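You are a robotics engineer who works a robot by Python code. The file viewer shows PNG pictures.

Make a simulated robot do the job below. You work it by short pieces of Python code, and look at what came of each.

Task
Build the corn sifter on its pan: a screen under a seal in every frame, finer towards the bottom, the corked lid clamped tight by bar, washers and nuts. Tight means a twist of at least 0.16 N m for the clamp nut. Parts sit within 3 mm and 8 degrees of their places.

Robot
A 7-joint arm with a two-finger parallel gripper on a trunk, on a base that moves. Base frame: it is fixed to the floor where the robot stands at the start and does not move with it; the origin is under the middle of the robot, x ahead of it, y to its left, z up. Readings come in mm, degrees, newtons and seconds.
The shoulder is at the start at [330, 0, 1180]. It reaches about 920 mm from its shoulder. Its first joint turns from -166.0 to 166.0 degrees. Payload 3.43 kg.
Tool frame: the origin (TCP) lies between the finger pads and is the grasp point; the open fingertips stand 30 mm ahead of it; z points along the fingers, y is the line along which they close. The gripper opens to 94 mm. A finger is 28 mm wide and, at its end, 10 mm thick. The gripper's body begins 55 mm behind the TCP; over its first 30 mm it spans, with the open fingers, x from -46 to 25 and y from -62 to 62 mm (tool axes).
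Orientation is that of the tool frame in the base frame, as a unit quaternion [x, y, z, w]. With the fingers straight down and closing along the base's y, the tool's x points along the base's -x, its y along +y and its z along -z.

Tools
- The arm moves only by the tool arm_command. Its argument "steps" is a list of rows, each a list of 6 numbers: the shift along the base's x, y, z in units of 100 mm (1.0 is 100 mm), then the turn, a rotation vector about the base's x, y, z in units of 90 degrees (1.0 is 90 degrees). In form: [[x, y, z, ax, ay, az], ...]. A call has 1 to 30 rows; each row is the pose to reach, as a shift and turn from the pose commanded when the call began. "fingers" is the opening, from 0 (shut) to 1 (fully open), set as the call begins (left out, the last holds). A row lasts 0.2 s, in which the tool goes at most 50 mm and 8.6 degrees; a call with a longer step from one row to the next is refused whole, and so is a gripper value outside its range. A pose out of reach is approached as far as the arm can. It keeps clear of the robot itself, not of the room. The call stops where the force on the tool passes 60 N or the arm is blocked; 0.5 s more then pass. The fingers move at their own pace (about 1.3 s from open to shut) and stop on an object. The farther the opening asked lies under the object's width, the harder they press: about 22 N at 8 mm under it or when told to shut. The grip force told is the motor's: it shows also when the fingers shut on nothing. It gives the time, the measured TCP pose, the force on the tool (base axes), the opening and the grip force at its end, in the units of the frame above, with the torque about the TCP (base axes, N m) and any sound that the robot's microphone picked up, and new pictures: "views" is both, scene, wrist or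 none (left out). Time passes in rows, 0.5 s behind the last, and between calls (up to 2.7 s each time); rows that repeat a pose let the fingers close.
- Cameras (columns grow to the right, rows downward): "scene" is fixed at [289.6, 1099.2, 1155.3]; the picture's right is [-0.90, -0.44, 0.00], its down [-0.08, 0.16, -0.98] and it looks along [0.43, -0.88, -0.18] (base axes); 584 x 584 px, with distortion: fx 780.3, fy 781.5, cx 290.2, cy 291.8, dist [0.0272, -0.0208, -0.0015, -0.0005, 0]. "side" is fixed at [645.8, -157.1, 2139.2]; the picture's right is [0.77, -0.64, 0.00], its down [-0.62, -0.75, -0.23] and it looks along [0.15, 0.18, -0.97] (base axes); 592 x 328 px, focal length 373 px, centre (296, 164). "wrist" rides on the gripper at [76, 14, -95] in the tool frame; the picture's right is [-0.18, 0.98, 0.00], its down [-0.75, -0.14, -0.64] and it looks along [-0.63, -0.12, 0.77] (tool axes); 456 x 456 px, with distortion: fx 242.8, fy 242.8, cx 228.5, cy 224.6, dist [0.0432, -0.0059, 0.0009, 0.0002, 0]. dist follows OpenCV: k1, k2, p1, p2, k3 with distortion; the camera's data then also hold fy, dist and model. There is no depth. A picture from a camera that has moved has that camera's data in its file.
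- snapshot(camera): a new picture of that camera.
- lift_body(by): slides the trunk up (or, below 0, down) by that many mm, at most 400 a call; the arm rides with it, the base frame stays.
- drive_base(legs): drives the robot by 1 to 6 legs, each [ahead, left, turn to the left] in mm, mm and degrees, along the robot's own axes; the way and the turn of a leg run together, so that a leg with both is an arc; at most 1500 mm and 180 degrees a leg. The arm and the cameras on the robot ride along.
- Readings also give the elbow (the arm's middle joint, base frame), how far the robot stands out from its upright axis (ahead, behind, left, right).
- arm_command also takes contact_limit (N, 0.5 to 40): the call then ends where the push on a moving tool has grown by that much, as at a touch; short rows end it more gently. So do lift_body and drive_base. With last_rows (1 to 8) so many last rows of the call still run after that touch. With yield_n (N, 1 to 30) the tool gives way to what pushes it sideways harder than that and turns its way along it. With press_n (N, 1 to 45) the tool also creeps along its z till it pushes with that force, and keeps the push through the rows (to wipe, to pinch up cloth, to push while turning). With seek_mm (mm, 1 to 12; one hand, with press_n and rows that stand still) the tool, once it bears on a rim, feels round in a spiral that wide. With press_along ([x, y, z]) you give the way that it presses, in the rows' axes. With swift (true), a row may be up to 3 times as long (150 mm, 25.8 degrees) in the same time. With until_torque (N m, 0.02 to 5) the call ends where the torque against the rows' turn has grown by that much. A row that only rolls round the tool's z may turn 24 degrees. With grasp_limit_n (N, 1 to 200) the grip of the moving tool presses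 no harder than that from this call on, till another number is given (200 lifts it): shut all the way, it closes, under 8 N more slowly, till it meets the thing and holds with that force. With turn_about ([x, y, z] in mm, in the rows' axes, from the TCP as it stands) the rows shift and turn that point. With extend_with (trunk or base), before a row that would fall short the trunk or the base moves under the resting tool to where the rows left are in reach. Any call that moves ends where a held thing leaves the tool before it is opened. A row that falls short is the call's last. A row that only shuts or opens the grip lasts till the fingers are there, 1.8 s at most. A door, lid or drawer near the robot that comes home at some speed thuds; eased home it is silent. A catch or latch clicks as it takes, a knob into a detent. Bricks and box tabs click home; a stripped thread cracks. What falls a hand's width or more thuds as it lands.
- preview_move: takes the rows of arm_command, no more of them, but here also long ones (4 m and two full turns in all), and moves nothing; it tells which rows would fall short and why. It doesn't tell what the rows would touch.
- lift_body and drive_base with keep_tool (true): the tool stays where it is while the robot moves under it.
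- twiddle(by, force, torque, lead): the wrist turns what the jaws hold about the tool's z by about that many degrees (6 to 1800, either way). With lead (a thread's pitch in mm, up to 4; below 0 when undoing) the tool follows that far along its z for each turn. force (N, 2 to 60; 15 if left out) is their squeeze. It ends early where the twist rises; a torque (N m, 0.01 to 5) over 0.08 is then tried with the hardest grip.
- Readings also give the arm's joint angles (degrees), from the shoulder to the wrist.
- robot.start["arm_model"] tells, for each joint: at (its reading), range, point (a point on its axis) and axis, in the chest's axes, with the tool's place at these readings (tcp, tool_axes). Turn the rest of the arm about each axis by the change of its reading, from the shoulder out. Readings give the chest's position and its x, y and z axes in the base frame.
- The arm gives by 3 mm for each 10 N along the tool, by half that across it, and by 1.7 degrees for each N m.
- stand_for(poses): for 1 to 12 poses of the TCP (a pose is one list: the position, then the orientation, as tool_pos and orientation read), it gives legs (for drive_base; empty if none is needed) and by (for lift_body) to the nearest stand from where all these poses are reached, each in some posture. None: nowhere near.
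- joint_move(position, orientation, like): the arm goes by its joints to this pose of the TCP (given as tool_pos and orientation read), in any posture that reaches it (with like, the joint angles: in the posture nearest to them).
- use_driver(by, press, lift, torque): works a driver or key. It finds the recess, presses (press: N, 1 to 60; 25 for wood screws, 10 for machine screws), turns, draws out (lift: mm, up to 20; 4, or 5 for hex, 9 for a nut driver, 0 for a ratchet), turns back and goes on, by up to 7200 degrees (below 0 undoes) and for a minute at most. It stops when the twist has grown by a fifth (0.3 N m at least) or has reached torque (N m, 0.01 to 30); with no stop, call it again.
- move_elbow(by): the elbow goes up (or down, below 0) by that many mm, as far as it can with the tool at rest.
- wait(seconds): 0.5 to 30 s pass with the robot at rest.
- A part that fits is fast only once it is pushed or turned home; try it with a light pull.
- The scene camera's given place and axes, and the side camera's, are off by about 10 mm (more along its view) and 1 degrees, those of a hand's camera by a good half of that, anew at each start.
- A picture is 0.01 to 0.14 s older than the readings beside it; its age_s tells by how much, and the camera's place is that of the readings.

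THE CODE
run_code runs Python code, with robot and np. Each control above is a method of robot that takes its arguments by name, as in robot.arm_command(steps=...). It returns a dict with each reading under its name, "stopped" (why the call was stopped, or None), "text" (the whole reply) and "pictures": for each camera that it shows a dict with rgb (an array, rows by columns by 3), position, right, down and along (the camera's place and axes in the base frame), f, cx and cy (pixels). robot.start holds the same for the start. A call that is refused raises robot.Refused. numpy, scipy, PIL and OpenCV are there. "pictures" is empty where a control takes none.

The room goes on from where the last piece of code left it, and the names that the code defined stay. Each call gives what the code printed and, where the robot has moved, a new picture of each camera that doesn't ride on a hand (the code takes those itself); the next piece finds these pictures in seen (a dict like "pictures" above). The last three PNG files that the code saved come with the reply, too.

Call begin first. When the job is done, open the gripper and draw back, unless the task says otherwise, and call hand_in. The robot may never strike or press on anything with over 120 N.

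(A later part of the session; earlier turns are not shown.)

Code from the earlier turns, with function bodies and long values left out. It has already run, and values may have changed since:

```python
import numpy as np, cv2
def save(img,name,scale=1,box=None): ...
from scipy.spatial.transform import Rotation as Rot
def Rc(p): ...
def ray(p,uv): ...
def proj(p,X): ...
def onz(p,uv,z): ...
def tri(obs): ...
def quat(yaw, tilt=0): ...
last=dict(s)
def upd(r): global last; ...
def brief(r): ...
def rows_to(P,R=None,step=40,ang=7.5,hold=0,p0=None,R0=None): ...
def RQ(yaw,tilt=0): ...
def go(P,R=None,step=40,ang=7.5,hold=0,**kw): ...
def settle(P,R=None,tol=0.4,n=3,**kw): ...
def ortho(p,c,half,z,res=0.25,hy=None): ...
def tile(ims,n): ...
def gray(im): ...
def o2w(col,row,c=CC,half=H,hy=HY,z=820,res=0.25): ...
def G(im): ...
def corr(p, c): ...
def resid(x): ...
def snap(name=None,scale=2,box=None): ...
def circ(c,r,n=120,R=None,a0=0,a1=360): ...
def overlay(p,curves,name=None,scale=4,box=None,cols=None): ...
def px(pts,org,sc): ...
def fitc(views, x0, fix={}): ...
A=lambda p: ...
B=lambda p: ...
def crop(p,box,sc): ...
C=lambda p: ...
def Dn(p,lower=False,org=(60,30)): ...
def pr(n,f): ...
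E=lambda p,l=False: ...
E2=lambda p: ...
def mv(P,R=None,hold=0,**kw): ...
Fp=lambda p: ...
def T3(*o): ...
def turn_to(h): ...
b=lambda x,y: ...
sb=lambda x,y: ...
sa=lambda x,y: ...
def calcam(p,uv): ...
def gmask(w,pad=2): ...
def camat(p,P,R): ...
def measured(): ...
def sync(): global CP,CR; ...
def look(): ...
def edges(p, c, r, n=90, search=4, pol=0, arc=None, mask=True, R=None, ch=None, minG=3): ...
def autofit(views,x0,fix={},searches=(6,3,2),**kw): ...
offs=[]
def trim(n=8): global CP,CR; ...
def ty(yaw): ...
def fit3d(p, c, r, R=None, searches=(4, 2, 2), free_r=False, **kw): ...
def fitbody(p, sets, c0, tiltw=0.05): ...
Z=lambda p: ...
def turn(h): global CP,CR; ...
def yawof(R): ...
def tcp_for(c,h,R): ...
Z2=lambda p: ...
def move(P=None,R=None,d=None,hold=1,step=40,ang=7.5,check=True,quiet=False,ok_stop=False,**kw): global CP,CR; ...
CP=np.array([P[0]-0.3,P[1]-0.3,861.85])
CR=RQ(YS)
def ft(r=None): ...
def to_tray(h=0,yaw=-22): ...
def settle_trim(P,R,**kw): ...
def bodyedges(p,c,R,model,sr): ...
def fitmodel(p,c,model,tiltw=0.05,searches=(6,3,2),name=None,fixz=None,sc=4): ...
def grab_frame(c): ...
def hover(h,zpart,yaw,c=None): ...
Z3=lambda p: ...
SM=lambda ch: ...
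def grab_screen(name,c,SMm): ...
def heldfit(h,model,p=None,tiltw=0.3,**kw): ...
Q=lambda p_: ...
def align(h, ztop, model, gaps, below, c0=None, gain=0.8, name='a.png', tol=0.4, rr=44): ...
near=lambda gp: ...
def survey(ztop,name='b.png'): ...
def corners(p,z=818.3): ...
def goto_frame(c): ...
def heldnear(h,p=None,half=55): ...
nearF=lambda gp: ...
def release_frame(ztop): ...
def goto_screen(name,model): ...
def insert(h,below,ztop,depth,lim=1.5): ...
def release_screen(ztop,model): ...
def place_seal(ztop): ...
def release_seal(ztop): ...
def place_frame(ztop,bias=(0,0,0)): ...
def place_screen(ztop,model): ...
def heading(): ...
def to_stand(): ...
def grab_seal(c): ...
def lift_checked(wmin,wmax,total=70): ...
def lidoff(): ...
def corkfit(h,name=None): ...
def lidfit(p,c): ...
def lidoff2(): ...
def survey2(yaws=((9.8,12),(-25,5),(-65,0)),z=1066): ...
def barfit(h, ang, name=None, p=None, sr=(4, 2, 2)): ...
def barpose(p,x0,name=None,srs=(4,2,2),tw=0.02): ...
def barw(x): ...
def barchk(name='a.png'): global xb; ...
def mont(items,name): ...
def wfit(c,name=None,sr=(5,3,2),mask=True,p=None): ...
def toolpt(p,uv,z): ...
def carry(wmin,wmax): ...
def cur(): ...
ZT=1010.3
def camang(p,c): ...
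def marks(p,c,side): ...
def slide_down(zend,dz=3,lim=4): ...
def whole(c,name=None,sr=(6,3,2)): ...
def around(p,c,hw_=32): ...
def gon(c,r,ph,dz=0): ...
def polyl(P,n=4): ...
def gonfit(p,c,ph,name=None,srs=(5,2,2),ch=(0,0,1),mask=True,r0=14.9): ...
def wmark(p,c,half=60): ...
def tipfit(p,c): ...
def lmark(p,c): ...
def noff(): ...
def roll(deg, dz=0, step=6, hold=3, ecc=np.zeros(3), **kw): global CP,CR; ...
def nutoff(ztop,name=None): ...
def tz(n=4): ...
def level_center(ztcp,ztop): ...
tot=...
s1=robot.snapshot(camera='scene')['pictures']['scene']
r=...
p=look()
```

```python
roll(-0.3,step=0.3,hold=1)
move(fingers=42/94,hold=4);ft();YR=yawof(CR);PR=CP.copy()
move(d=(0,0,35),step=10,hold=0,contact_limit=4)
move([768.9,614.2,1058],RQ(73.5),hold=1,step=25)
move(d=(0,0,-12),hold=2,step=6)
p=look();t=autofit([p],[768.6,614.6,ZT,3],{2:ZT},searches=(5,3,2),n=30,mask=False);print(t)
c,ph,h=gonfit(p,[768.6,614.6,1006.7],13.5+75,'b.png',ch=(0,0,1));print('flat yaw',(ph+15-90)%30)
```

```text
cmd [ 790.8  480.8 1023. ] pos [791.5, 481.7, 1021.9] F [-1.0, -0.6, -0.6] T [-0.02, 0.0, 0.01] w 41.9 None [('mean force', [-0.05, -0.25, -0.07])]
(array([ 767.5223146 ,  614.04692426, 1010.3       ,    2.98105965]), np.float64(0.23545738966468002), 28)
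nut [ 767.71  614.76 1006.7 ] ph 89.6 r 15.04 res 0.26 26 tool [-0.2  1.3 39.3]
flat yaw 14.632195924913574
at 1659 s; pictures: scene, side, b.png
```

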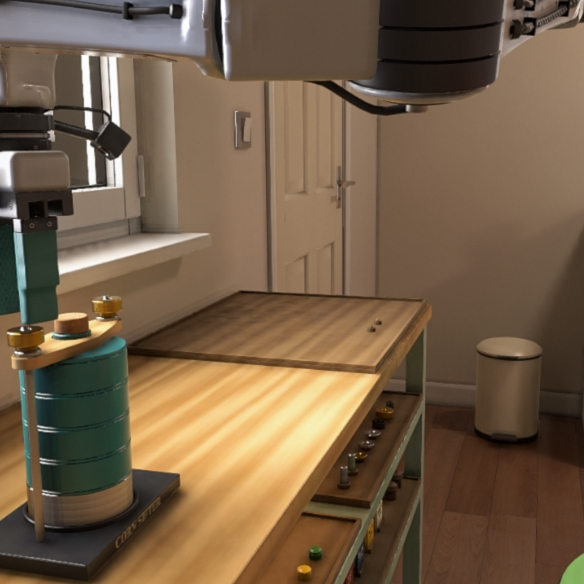

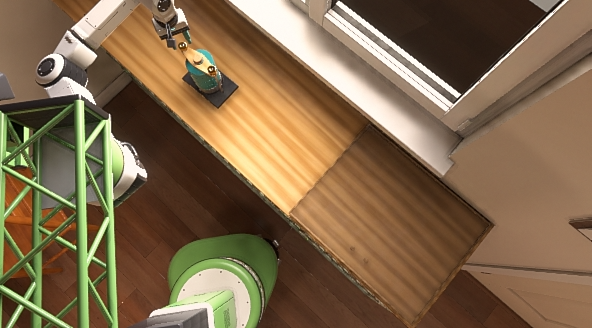

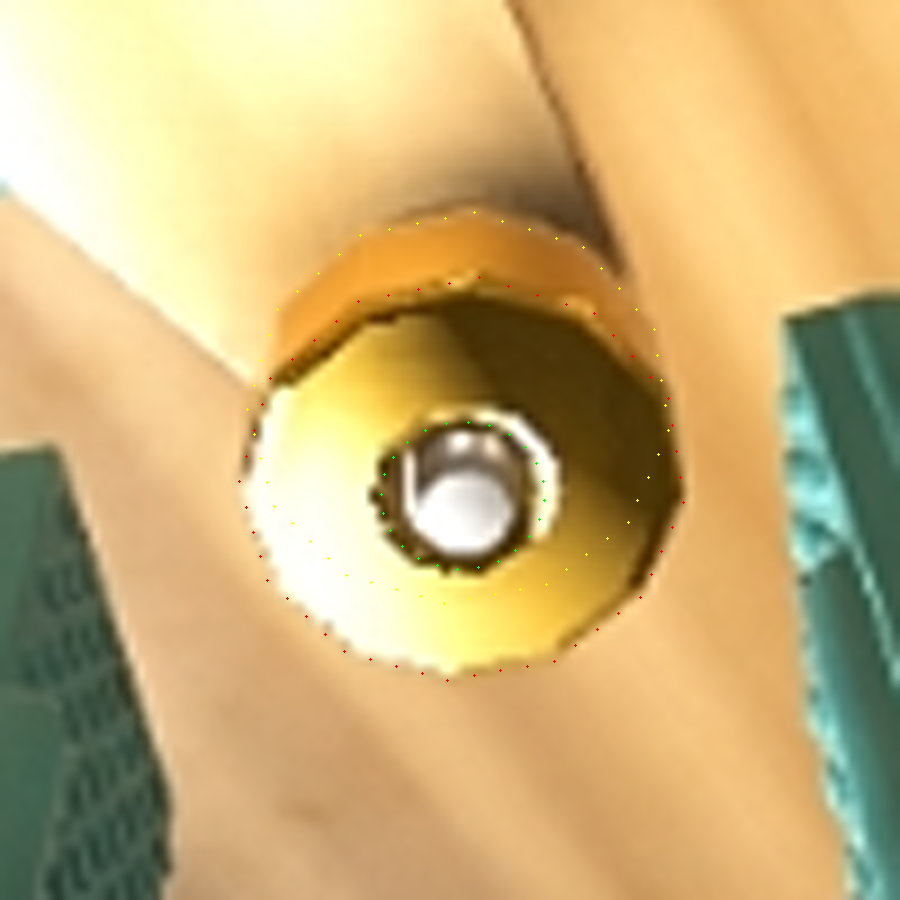

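```python
move([CP[0]-0.8,CP[1]+0.2,1023.5],RQ(74),hold=2,step=4,contact_limit=4)
d=nutoff(1006.7,'a.png')
if 0.5<np.linalg.norm(d)<3: move(d=(0.7*d[0],0.7*d[1],0),hold=2,check=False);d=nutoff(1006.7,'a.png')
move(fingers=0,hold=6);ft();print('T0',tz())
def tighten(target,stepdeg=2,maxdeg=60):
    tot=0
    while tot<maxdeg:
        r=roll(stepdeg,dz=-1.25*stepdeg/360,step=1,hold=2);tot+=stepdeg;hd_=r.get('heard');t=tz(3)
        print(tot,'cmd',round(yawof(CR),1),'meas',round(yawof(Rot.from_quat(last['orientation'])),1),'Tz',t,last.get('mean force'),last['grip_width'],hd_,r['stopped'])
        if t>=target or hd_ or r['stopped']: break
    return t
tighten(0.15,2,60)
```

```text
rod - axis [0.33 0.49] 0.06 29
rod - axis [ 0.06 -0.23] 0.1 30
cmd [ 768.3  614.7 1023.5] pos [768.8, 615.1, 1025.1] F [-0.7, -1.4, 1.7] T [-0.03, 0.01, -0.06] w 28.9 None [('mean force', [-0.4, -0.59, 0.83])]
T0 -0.022
2 cmd 72.0 meas 72.3 Tz 0.123 [-0.84, 2.15, 1.22] 28.9 None None
4 cmd 70.0 meas 70.5 Tz 0.123 [-1.42, 2.37, 1.56] 28.9 None None
6 cmd 68.0 meas 68.4 Tz 0.153 [-1.54, 2.48, 0.97] 28.9 None None
at 1671 s; pictures: scene, side, a.png
```

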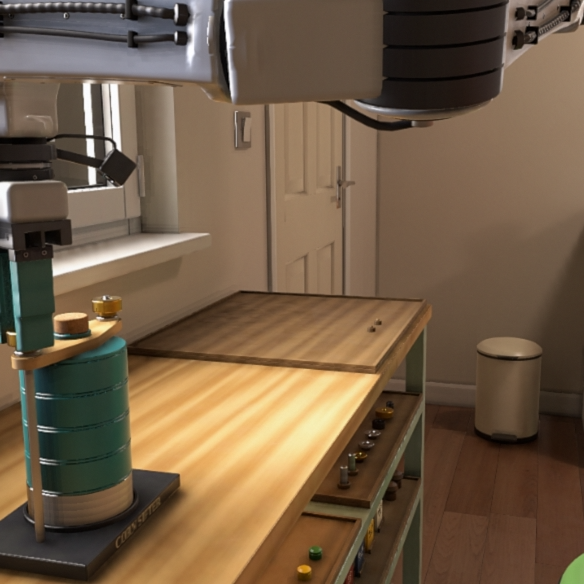

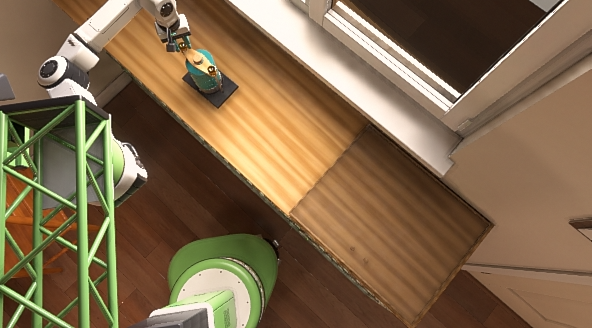

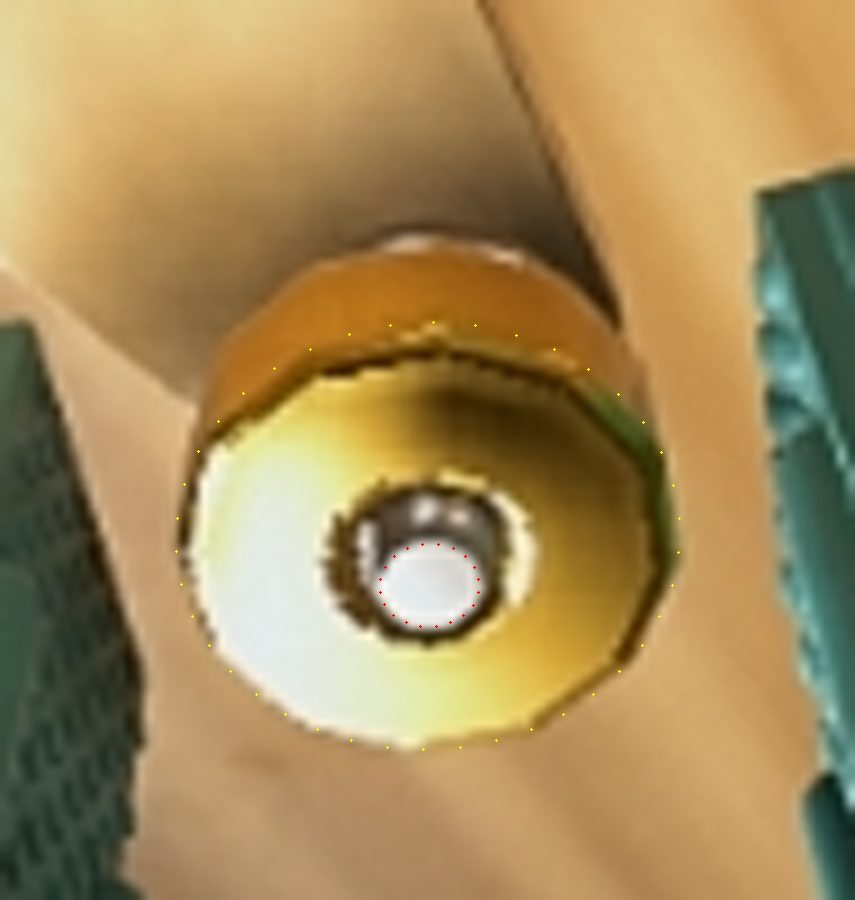

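```python
pa=look()
tighten(0.24,2,40);print('hold',tz(8))
pb=look();mont([(q,(190,145,275,230),6) for q in (pa,pb)],'a.png')
```

```text
2 cmd 66.0 meas 66.5 Tz 0.19 [-0.81, 2.72, -0.25] 28.9 None None
4 cmd 64.0 meas 64.4 Tz 0.167 [-0.63, -1.48, 0.04] 28.9 None None
6 cmd 62.0 meas 62.4 Tz 0.213 [3.1, 0.12, 0.51] 28.9 None None
8 cmd 60.0 meas 60.8 Tz 0.217 [0.04, -1.36, 1.05] 28.9 None None
10 cmd 58.0 meas 58.7 Tz 0.243 [0.24, -0.37, 0.94] 28.9 None None
hold 0.235
at 1684 s; pictures: scene, side, a.png
```

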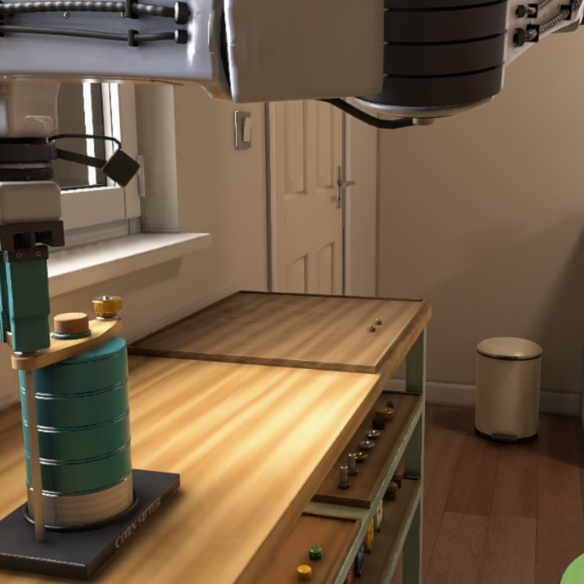

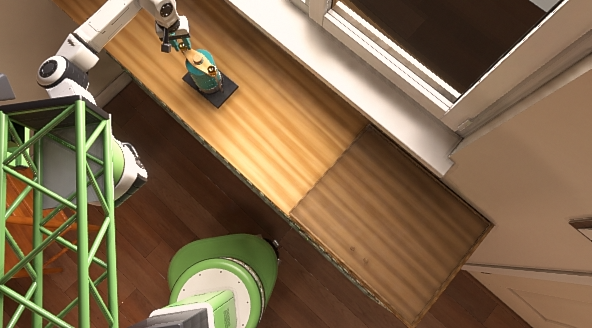

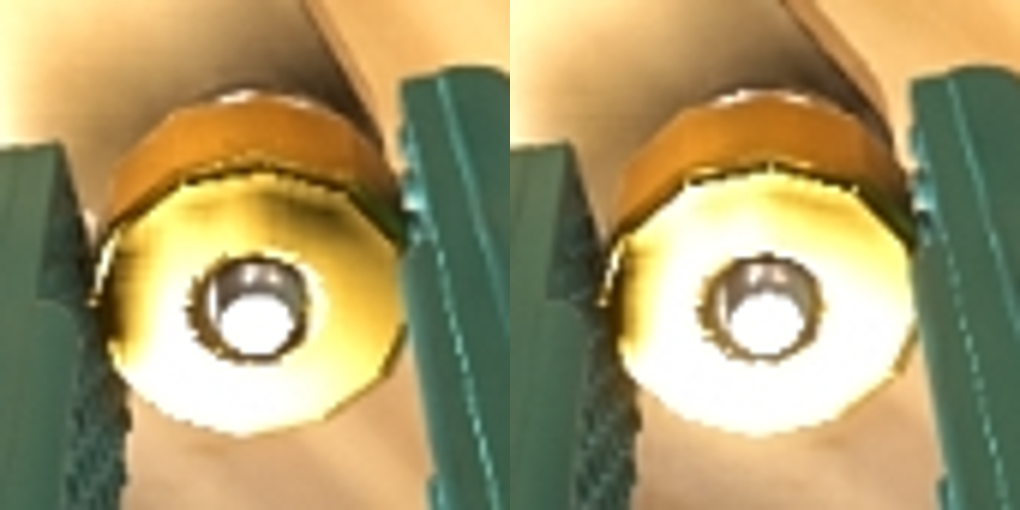

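```python
move(fingers=42/94,hold=4);ft();print('zero',tz(6));YL=yawof(CR);PL=CP.copy()
move(d=(0,0,35),step=10,hold=0,contact_limit=4)
move([PR[0],PR[1],1058],RQ(YR+60),hold=1,step=25)
move(d=(0,0,-12),hold=2,step=6)
p=look();c,ph,h=gonfit(p,[791.2,480.8,1006.7],YR+75,'b.png');print('flat yaw',(ph+15-90)%30,'now',(YR+60)%30)
assert np.linalg.norm(h[:2])<3
dd=CR.apply([h[0]*0.7,(h[1]-0.45)*0.7,0])
move([CP[0]+dd[0],CP[1]+dd[1],1023.7],hold=2,step=4,contact_limit=4)
d=nutoff(1006.7,'a.png')
```

```text
cmd [ 768.3  614.7 1023.4] pos [769.1, 615.3, 1024.7] F [0.5, -0.9, -0.5] T [-0.01, 0.02, 0.0] w 42.0 None [('mean force', [0.12, -0.29, 0.45])]
zero 0.008
nut [ 791.31  481.86 1006.7 ] ph 56.0 r 15.27 res 0.17 23 tool [-0.97  0.58 39.3 ]
flat yaw 11.04589130063124 now 3.0122164775031948
rod - axis [-0.63 -0.75] 0.17 30
at 1695 s; pictures: scene, side, b.png, a.png
```

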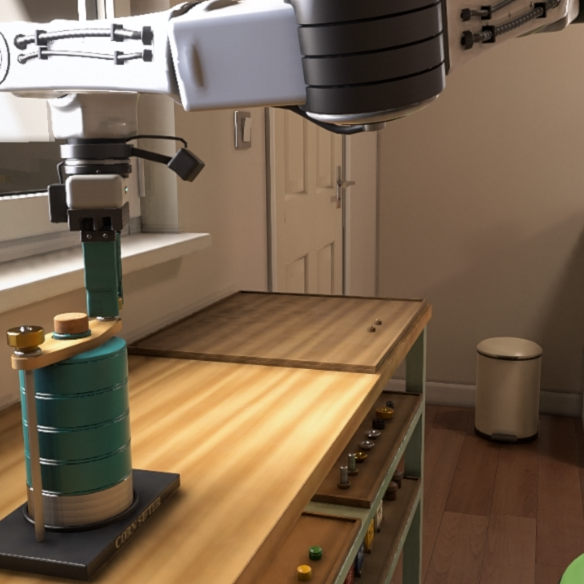

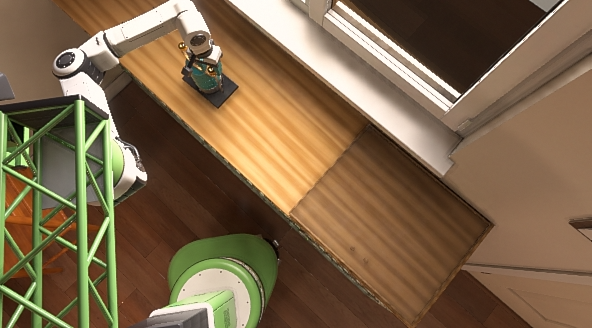

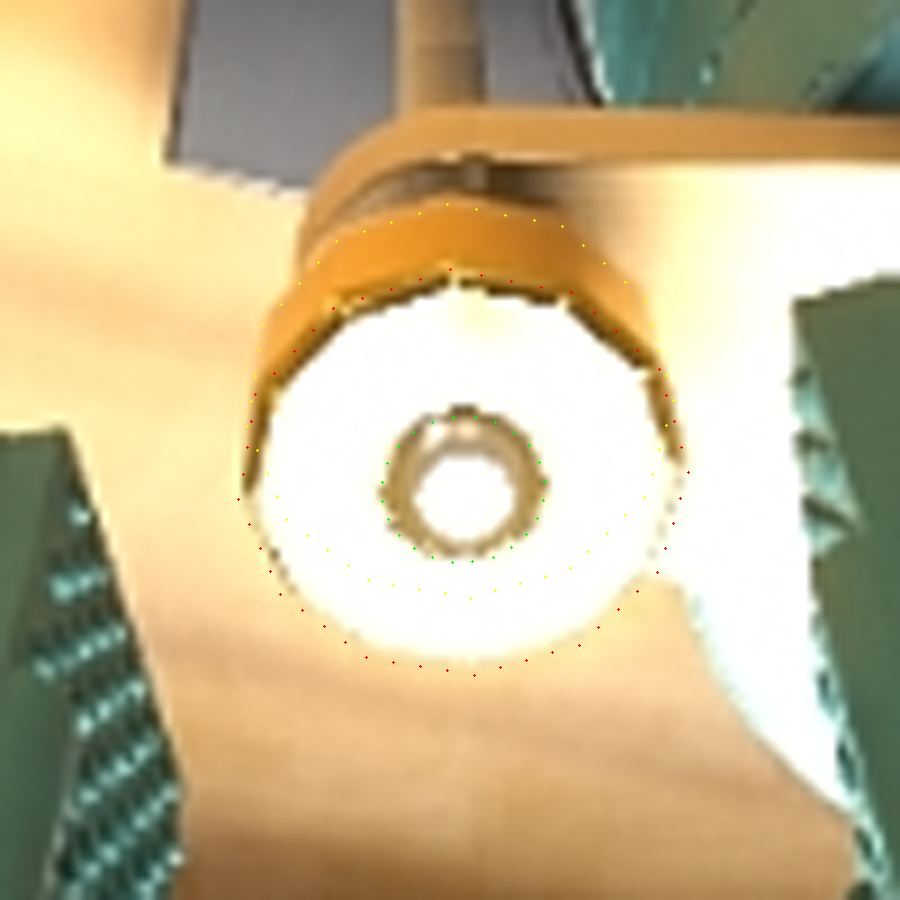

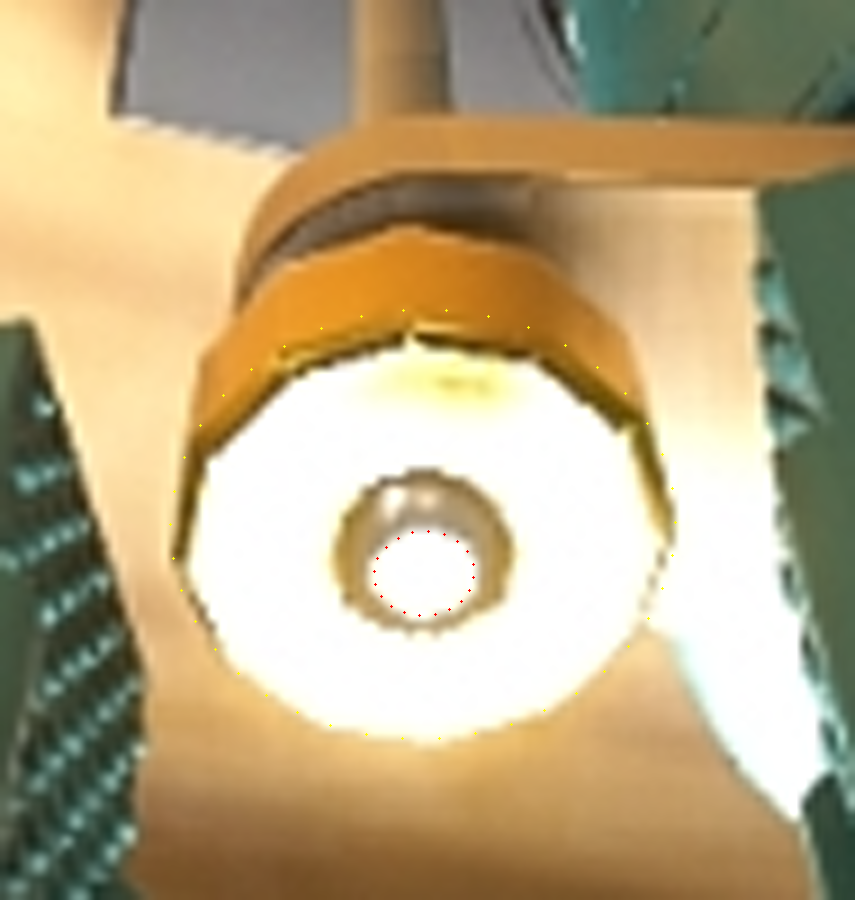

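```python
move(d=(0.6*d[0],0.6*d[1],0),hold=2,check=False)
move(fingers=0,hold=6);ft();print('T0',tz())
pa=look()
tighten(0.24,2,44);print('hold',tz(8))
pb=look();mont([(q,(190,145,275,230),6) for q in (pa,pb)],'a.png')
```

```text
cmd [ 791.   480.8 1023.7] pos [791.0, 480.3, 1023.9] F [-1.5, 0.4, 1.2] T [0.01, 0.02, -0.02] w 29.0 None [('mean force', [-0.91, 0.65, 0.66])]
T0 0.002
2 cmd 31.0 meas 31.6 Tz 0.15 [2.86, 1.01, 0.87] 29.0 None None
4 cmd 29.0 meas 29.5 Tz 0.177 [2.98, 1.25, -0.03] 29.0 None None
6 cmd 27.0 meas 27.5 Tz 0.217 [4.25, 2.0, -0.04] 29.1 None None
8 cmd 25.0 meas 25.5 Tz 0.19 [2.63, 0.97, 0.1] 29.1 None None
10 cmd 23.0 meas 23.4 Tz 0.18 [2.03, 0.74, 0.27] 29.2 None None
12 cmd 21.0 meas 21.6 Tz 0.19 [-1.11, -1.28, 0.1] 29.2 None None
14 cmd 19.0 meas 19.5 Tz 0.153 [0.87, -0.65, 0.92] 29.2 None None
16 cmd 17.0 meas 17.2 Tz 0.113 [3.02, 0.45, -0.06] 29.2 None None
18 cmd 15.0 meas 15.4 Tz 0.12 [2.17, 1.17, -0.2] 29.1 None None
20 cmd 13.0 meas 13.3 Tz 0.107 [-0.28, -0.7, 0.24] 29.1 None None
22 cmd 11.0 meas 11.4 Tz 0.053 [2.96, 0.11, 0.92] 28.7 None None
24 cmd 9.0 meas 9.4 Tz 0.033 [-0.34, -1.39, -0.37] 28.7 None None
26 cmd 7.0 meas 7.1 Tz 0.003 [1.06, -3.29, 0.0] 28.8 None None
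28 cmd 5.0 meas 4.9 Tz -0.007 [0.78, -3.34, -0.06] 28.1 None None
30 cmd 3.0 meas 3.4 Tz 0.123 [0.52, -1.98, 0.29] 28.0 None None
32 cmd 1.0 meas 1.5 Tz 0.177 [3.29, -2.38, 0.21] 28.0 None None
34 cmd -1.0 meas -0.3 Tz 0.213 [3.49, -2.18, 0.33] 28.0 None None
36 cmd -3.0 meas -2.4 Tz 0.25 [3.42, -2.28, 0.16] 28.0 None None
hold 0.226
at 1737 s; pictures: scene, side, a.png
```

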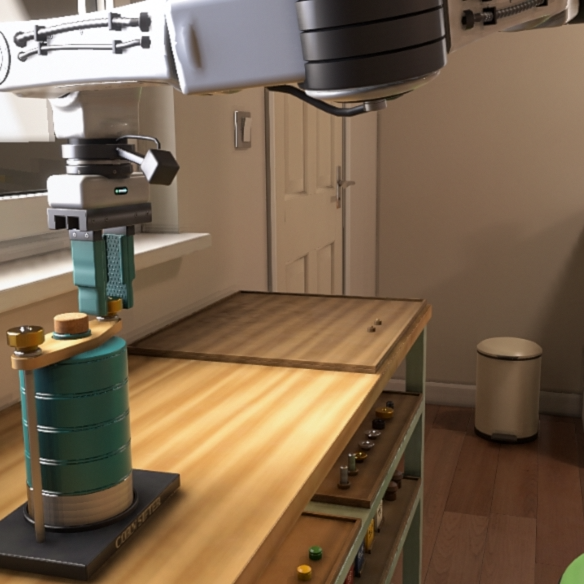

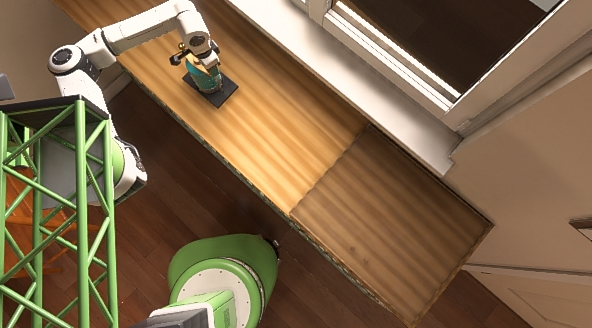

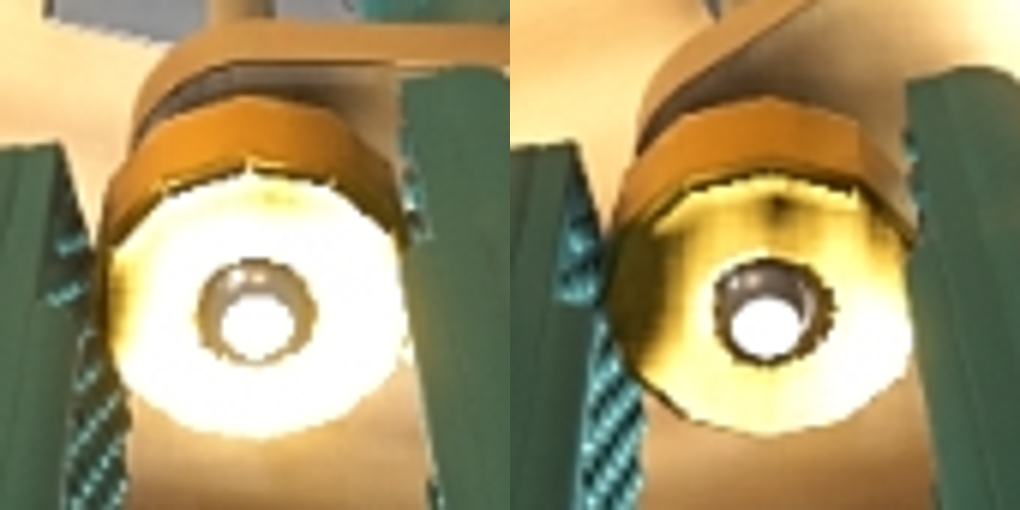

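```python
move(fingers=42/94,hold=4);ft();print('zero',tz(6));YR=yawof(CR);PR=CP.copy()
move(d=(0,0,22),step=8,hold=2,contact_limit=4)
p=look();c,ph,h=gonfit(p,[791.2,480.8,1006.7],14,'b.png');print('corner angle',ph%30,'was 26.0')
move(d=(0,0,13),step=10,hold=0)
move([PL[0],PL[1],1058],RQ(YL+0.5),hold=1,step=25)
move(d=(0,0,-12),hold=2,step=6)
p=look();c,ph,h=gonfit(p,[768.3,614.6,1006.7],YL+75);print('flat yaw',(ph+15-90)%30,'now',yawof(CR)%30)
assert np.linalg.norm(h[:2])<3
dd=CR.apply([h[0]*0.7,(h[1]-0.45)*0.7,0])
move([CP[0]+dd[0],CP[1]+dd[1],1023.5],hold=2,step=4,contact_limit=4)
d=nutoff(1006.7,'a.png')
```

```text
cmd [ 791.   480.8 1023.6] pos [791.2, 480.1, 1025.0] F [0.9, -0.6, -0.2] T [0.02, 0.01, 0.01] w 41.9 None [('mean force', [1.01, -0.32, 0.02])]
zero 0.003
nut [ 789.98  478.97 1006.7 ] ph 1.5 r 13.62 res 0.52 26 tool [ 0.88 -1.92 38.87]
corner angle 1.4621550867164166 was 26.0
nut [ 767.4   616.09 1006.7 ] ph 136.1 r 15.2 res 0.13 22 tool [-0.66  1.5  39.3 ]
flat yaw 1.098459815747134 now 28.50000000000003
rod - axis [-0.44 -1.51] 0.2 30
at 1749 s; pictures: scene, side, b.png, a.png
```

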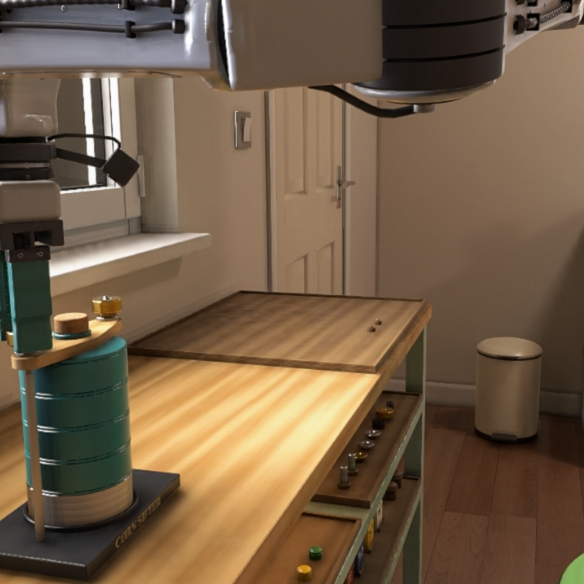

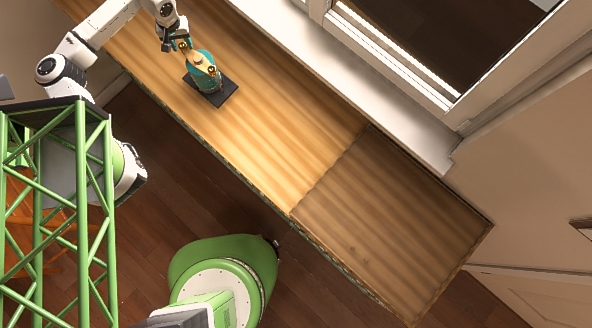

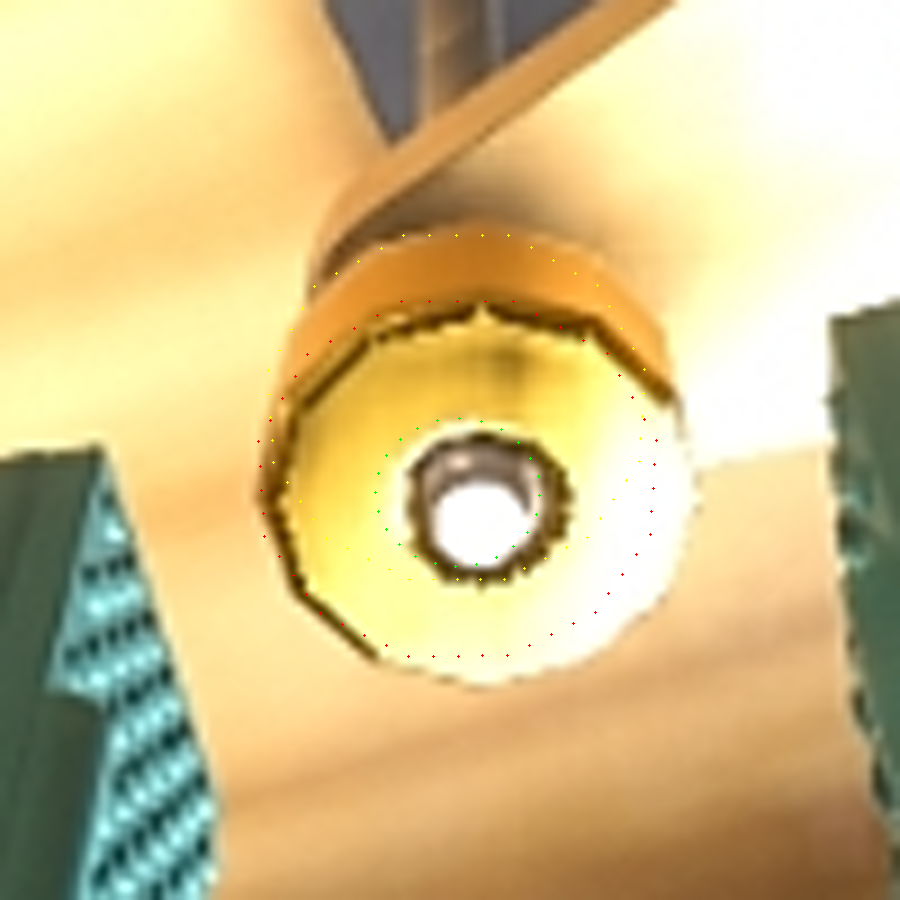

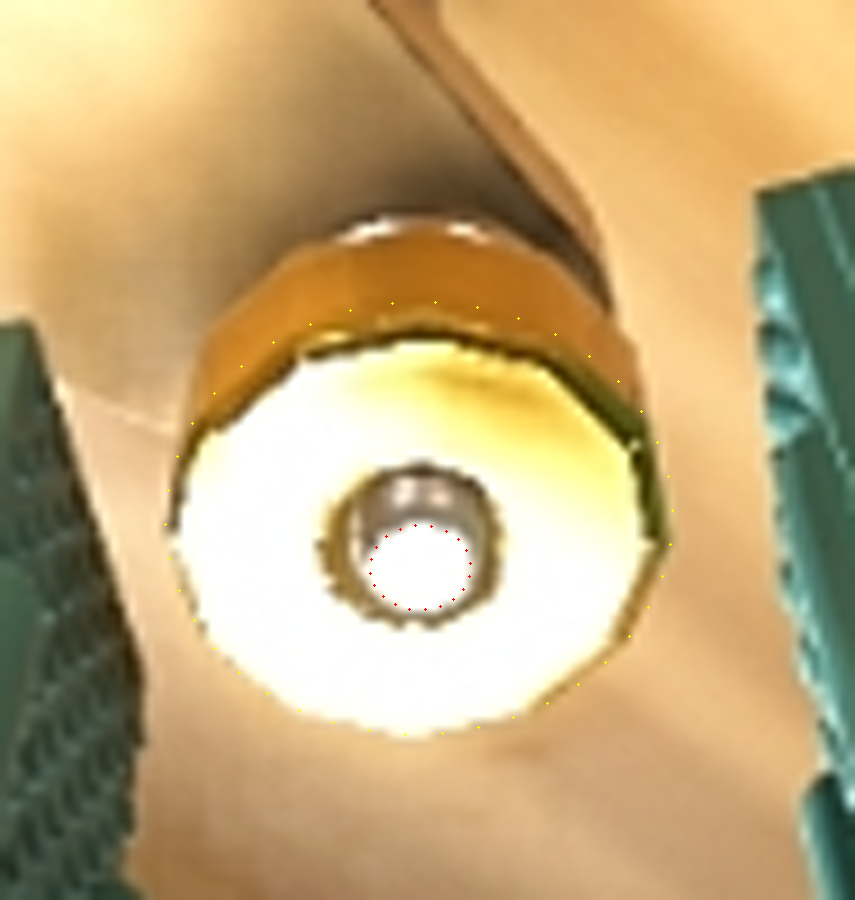

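```python
move(d=(0.7*d[0],0.7*d[1],0),hold=2,check=False);d=nutoff(1006.7)
move(fingers=0,hold=6);ft();print('T0',tz())
tighten(0.21,0.7,6);print('hold',tz(10))
move(fingers=42/94,hold=4);ft();print('zero',tz(6))
move(d=(0,0,35),step=10,hold=1,contact_limit=4)
```

```text
rod - axis [ 0.1  -0.11] 0.14 30
cmd [ 767.6  614.5 1023.5] pos [767.5, 615.5, 1024.5] F [1.0, -0.9, -0.2] T [-0.02, -0.01, 0.03] w 28.7 None [('mean force', [0.58, -0.52, 0.02])]
T0 0.01
0.7 cmd 57.8 meas 58.4 Tz 0.22 [2.16, -0.54, 0.63] 29.2 None None
hold 0.207
cmd [ 767.6  614.5 1023.5] pos [766.7, 615.2, 1024.1] F [0.8, 0.7, -0.1] T [0.0, -0.02, -0.02] w 42.1 None [('mean force', [0.4, -0.32, 0.23])]
zero -0.018
at 1765 s; pictures: scene, side
```

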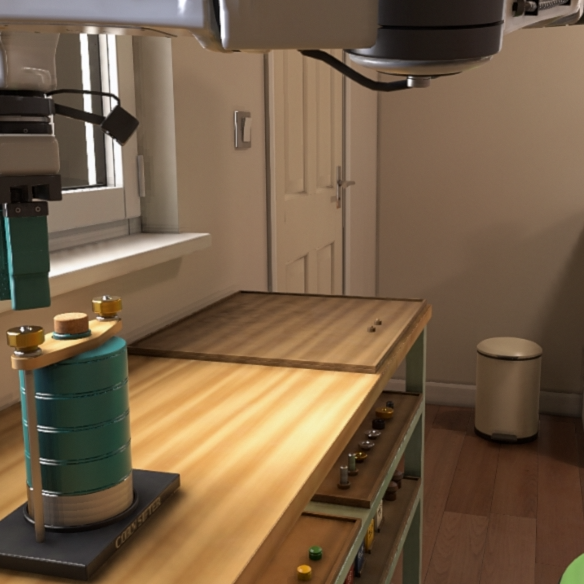

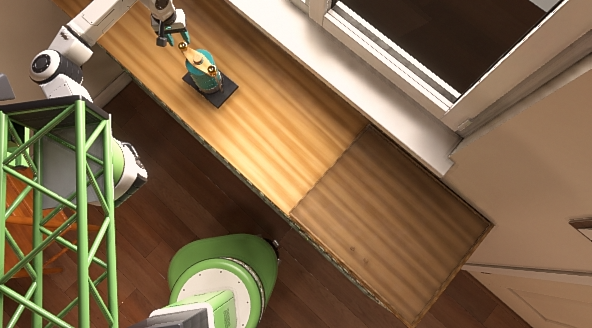

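```python
move([PR[0],PR[1],1058],RQ(YR+0.5-60),hold=1,step=25)
move(d=(0,0,-12),hold=2,step=6)
p=look();t=autofit([p],[791.2,480.6,ZT,2.9],{2:ZT,3:2.9},searches=(4,2,2),n=30,mask=False);print(t)
c,ph,h=gonfit(p,[791.2,480.6,1006.7],17,'b.png');print('corner angle',ph%30,'flat yaw',(ph+15-90)%30,'now',yawof(CR)%30)
assert np.linalg.norm(h[:2])<3
dd=CR.apply([h[0]*0.7,(h[1]-0.45)*0.7,0])
move([CP[0]+dd[0],CP[1]+dd[1],1023.7],hold=2,step=4,contact_limit=4)
d=nutoff(1006.7,'a.png')
```

```text
(array([ 791.28942989,  481.26734002, 1010.3       ,    2.9       ]), np.float64(0.5511560785623087), 23)
nut [ 791.3   480.52 1006.7 ] ph 15.2 r 14.93 res 0.1 35 tool [-0.44  0.15 39.3 ]
corner angle 15.186325446775978 flat yaw 0.18632544677598162 now 27.512216477503195
rod - axis [-0.41  1.2 ] 0.36 20
at 1772 s; pictures: scene, side, b.png, a.png
```

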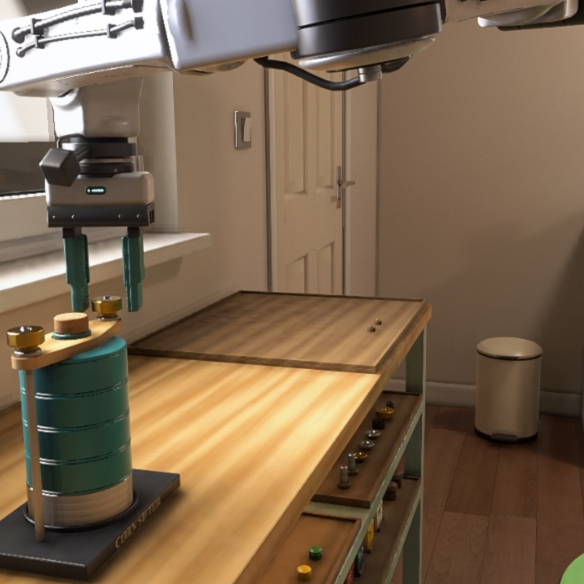

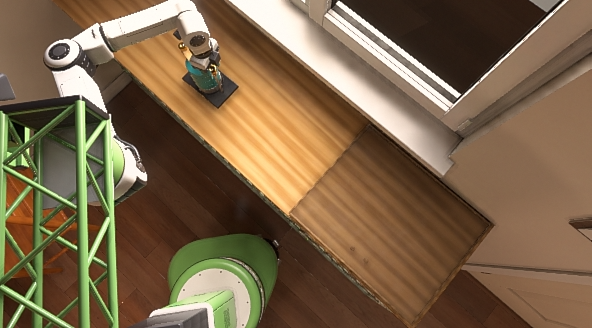

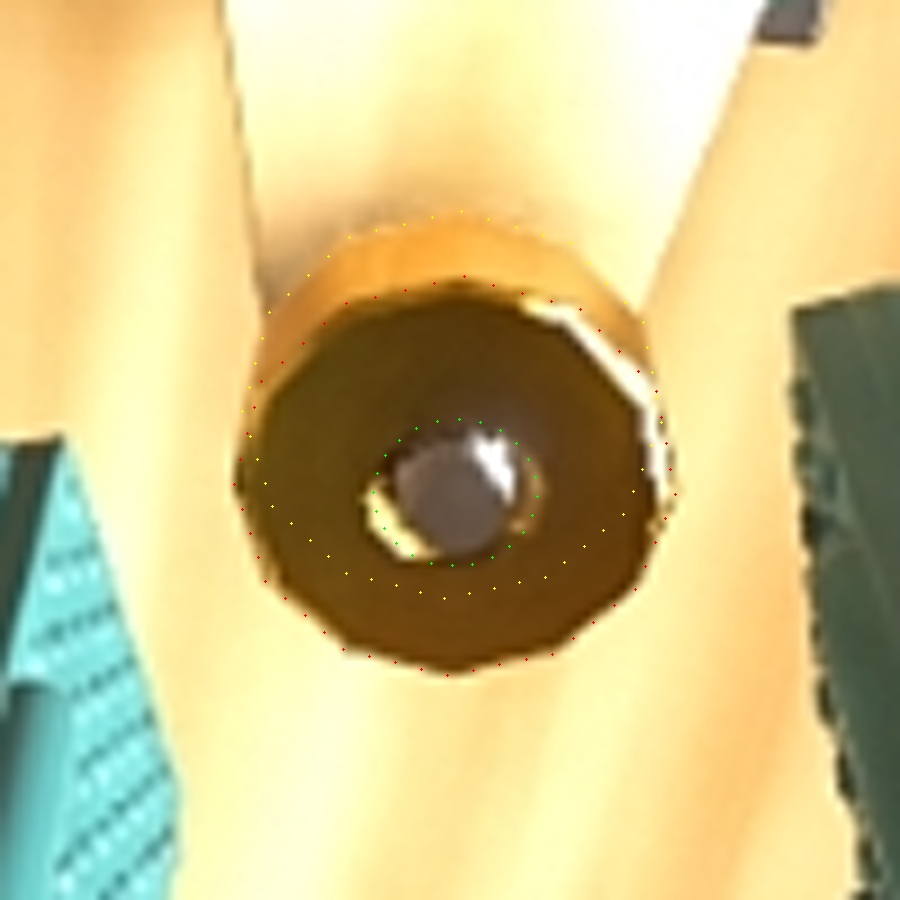

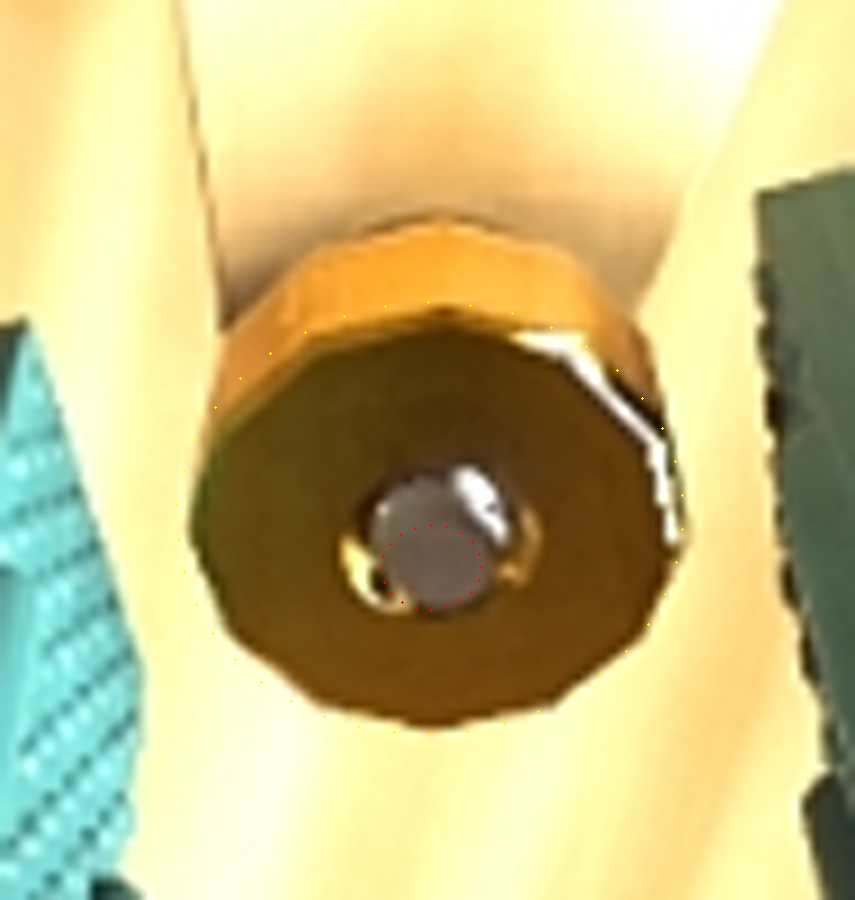

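```python
move([CP[0]+0.7*d[0],CP[1]+0.7*d[1],CP[2]],RQ(-60.8),hold=2,check=False)
move(fingers=0,hold=6);ft();print('T0',tz())
pa=look()
tighten(0.225,0.8,5.5);print('hold',tz(10))
pb=look();mont([(q,(190,145,275,230),6) for q in (pa,pb)],'a.png')
move(fingers=42/94,hold=4);ft();print('zero',tz(6))
move(d=(0,0,45),step=10,hold=1,contact_limit=4)
s1=robot.snapshot(camera='scene')['pictures']['scene'];save(s1['rgb'],'c.png',7,(0,280,140,390))
```

```text
cmd [ 790.6  481.3 1023.7] pos [791.2, 481.9, 1026.4] F [2.2, 1.2, 0.9] T [0.03, -0.04, -0.01] w 29.2 None [('mean force', [1.45, 0.5, 0.78])]
T0 0.003
0.8 cmd -61.6 meas -61.2 Tz 0.113 [2.36, 2.92, 1.16] 29.2 None None
1.6 cmd -62.4 meas -61.8 Tz 0.117 [3.31, 1.11, 1.16] 29.2 None None
2.4000000000000004 cmd -63.2 meas -62.7 Tz 0.1 [-0.43, 0.08, 1.07] 29.0 None None
3.2 cmd -64.0 meas -63.6 Tz 0.057 [-2.01, 1.71, 1.47] 29.0 None None
4.0 cmd -64.8 meas -64.4 Tz 0.063 [-0.03, -1.39, 0.62] 28.6 None None
4.8 cmd -65.6 meas -65.3 Tz 0.06 [-0.13, -1.09, 3.59] 28.6 None None
5.6 cmd -66.4 meas -66.2 Tz 0.037 [-0.72, -1.09, 3.37] 28.5 None None
hold 0.048
cmd [ 790.6  481.3 1023.7] pos [790.9, 481.2, 1023.9] F [0.4, 0.2, -0.3] T [-0.01, 0.01, 0.0] w 41.8 None [('mean force', [-0.1, -0.34, 1.06])]
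zero 0.005
at 1799 s; pictures: scene, side, a.png, c.png
```

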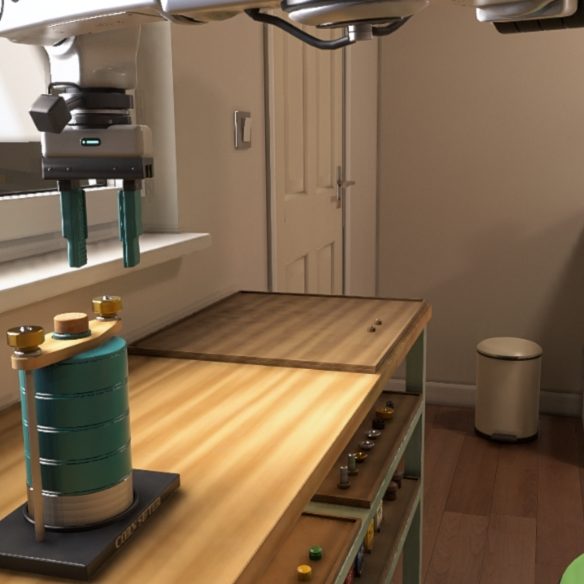

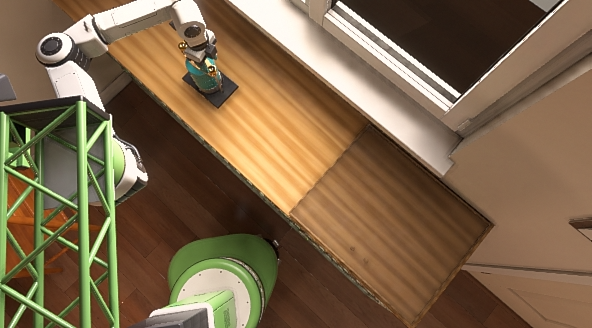

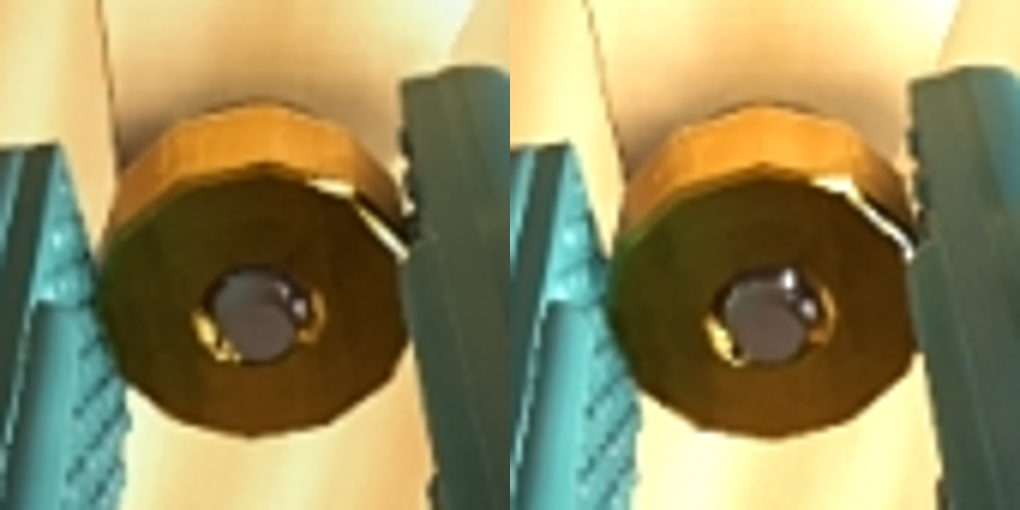

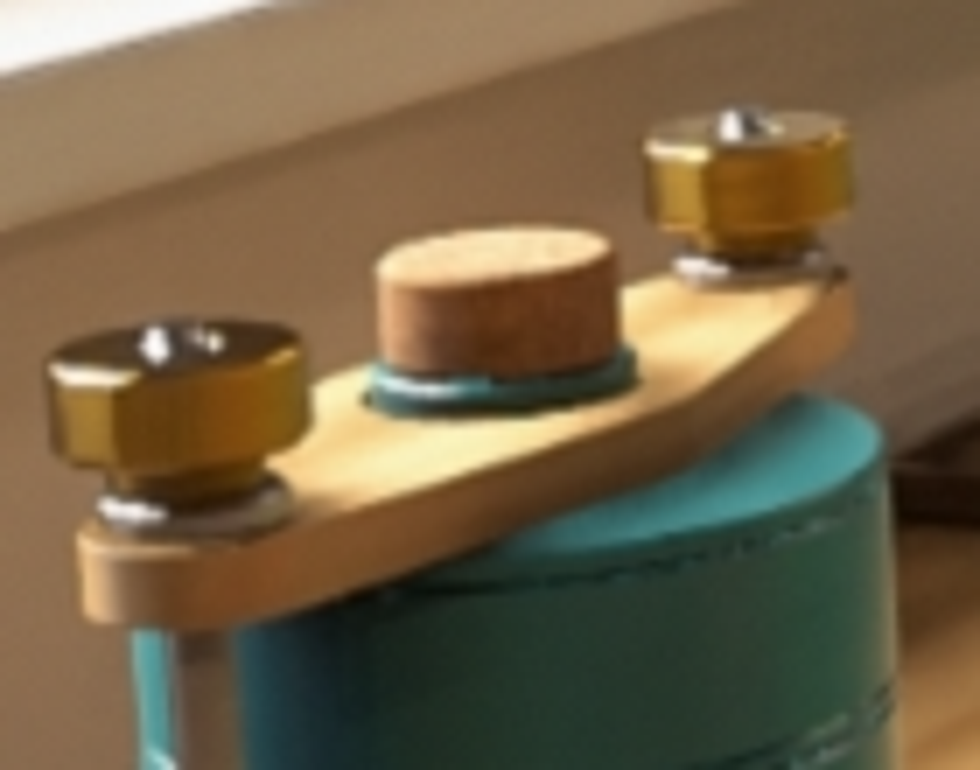

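```python
move(d=(0,0,-22),hold=2,step=6)
p=look();c,ph,h=gonfit(p,[791.2,480.6,1006.7],15);print('corner angle',ph%30,'was 15.2')
move([PR[0],PR[1],1046],RQ(-1.0),hold=1,ang=7)
move([PR[0],PR[1],1023.2],hold=2,step=4,contact_limit=4)
d=nutoff(1006.7)
if 0.5<np.linalg.norm(d)<3: move(d=(0.7*d[0],0.7*d[1],0),hold=2,check=False);d=nutoff(1006.7)
move(fingers=0,hold=6);ft();print('T0',tz())
pa=look()
tighten(0.225,0.8,7);print('hold',tz(10))
pb=look();mont([(q,(190,145,275,230),6) for q in (pa,pb)],'a.png')
```

```text
nut [ 790.87  481.22 1006.7 ] ph 15.4 r 14.74 res 0.1 34 tool [-0.18  0.18 39.98]
corner angle 15.41586985621622 was 15.2
rod - axis [ 0.32 -0.08] 0.12 29
cmd [ 791.   480.8 1023.2] pos [790.9, 479.8, 1024.9] F [2.6, 0.4, 1.9] T [0.08, -0.05, -0.01] w 28.2 None [('mean force', [1.74, -0.3, 0.69])]
T0 -0.01
0.8 cmd -1.8 meas -1.3 Tz 0.187 [-0.17, -1.45, 1.36] 28.2 None None
1.6 cmd -2.6 meas -1.8 Tz 0.237 [-0.13, -1.12, 1.15] 28.2 None None
hold 0.23
at 1817 s; pictures: scene, side, a.png
```

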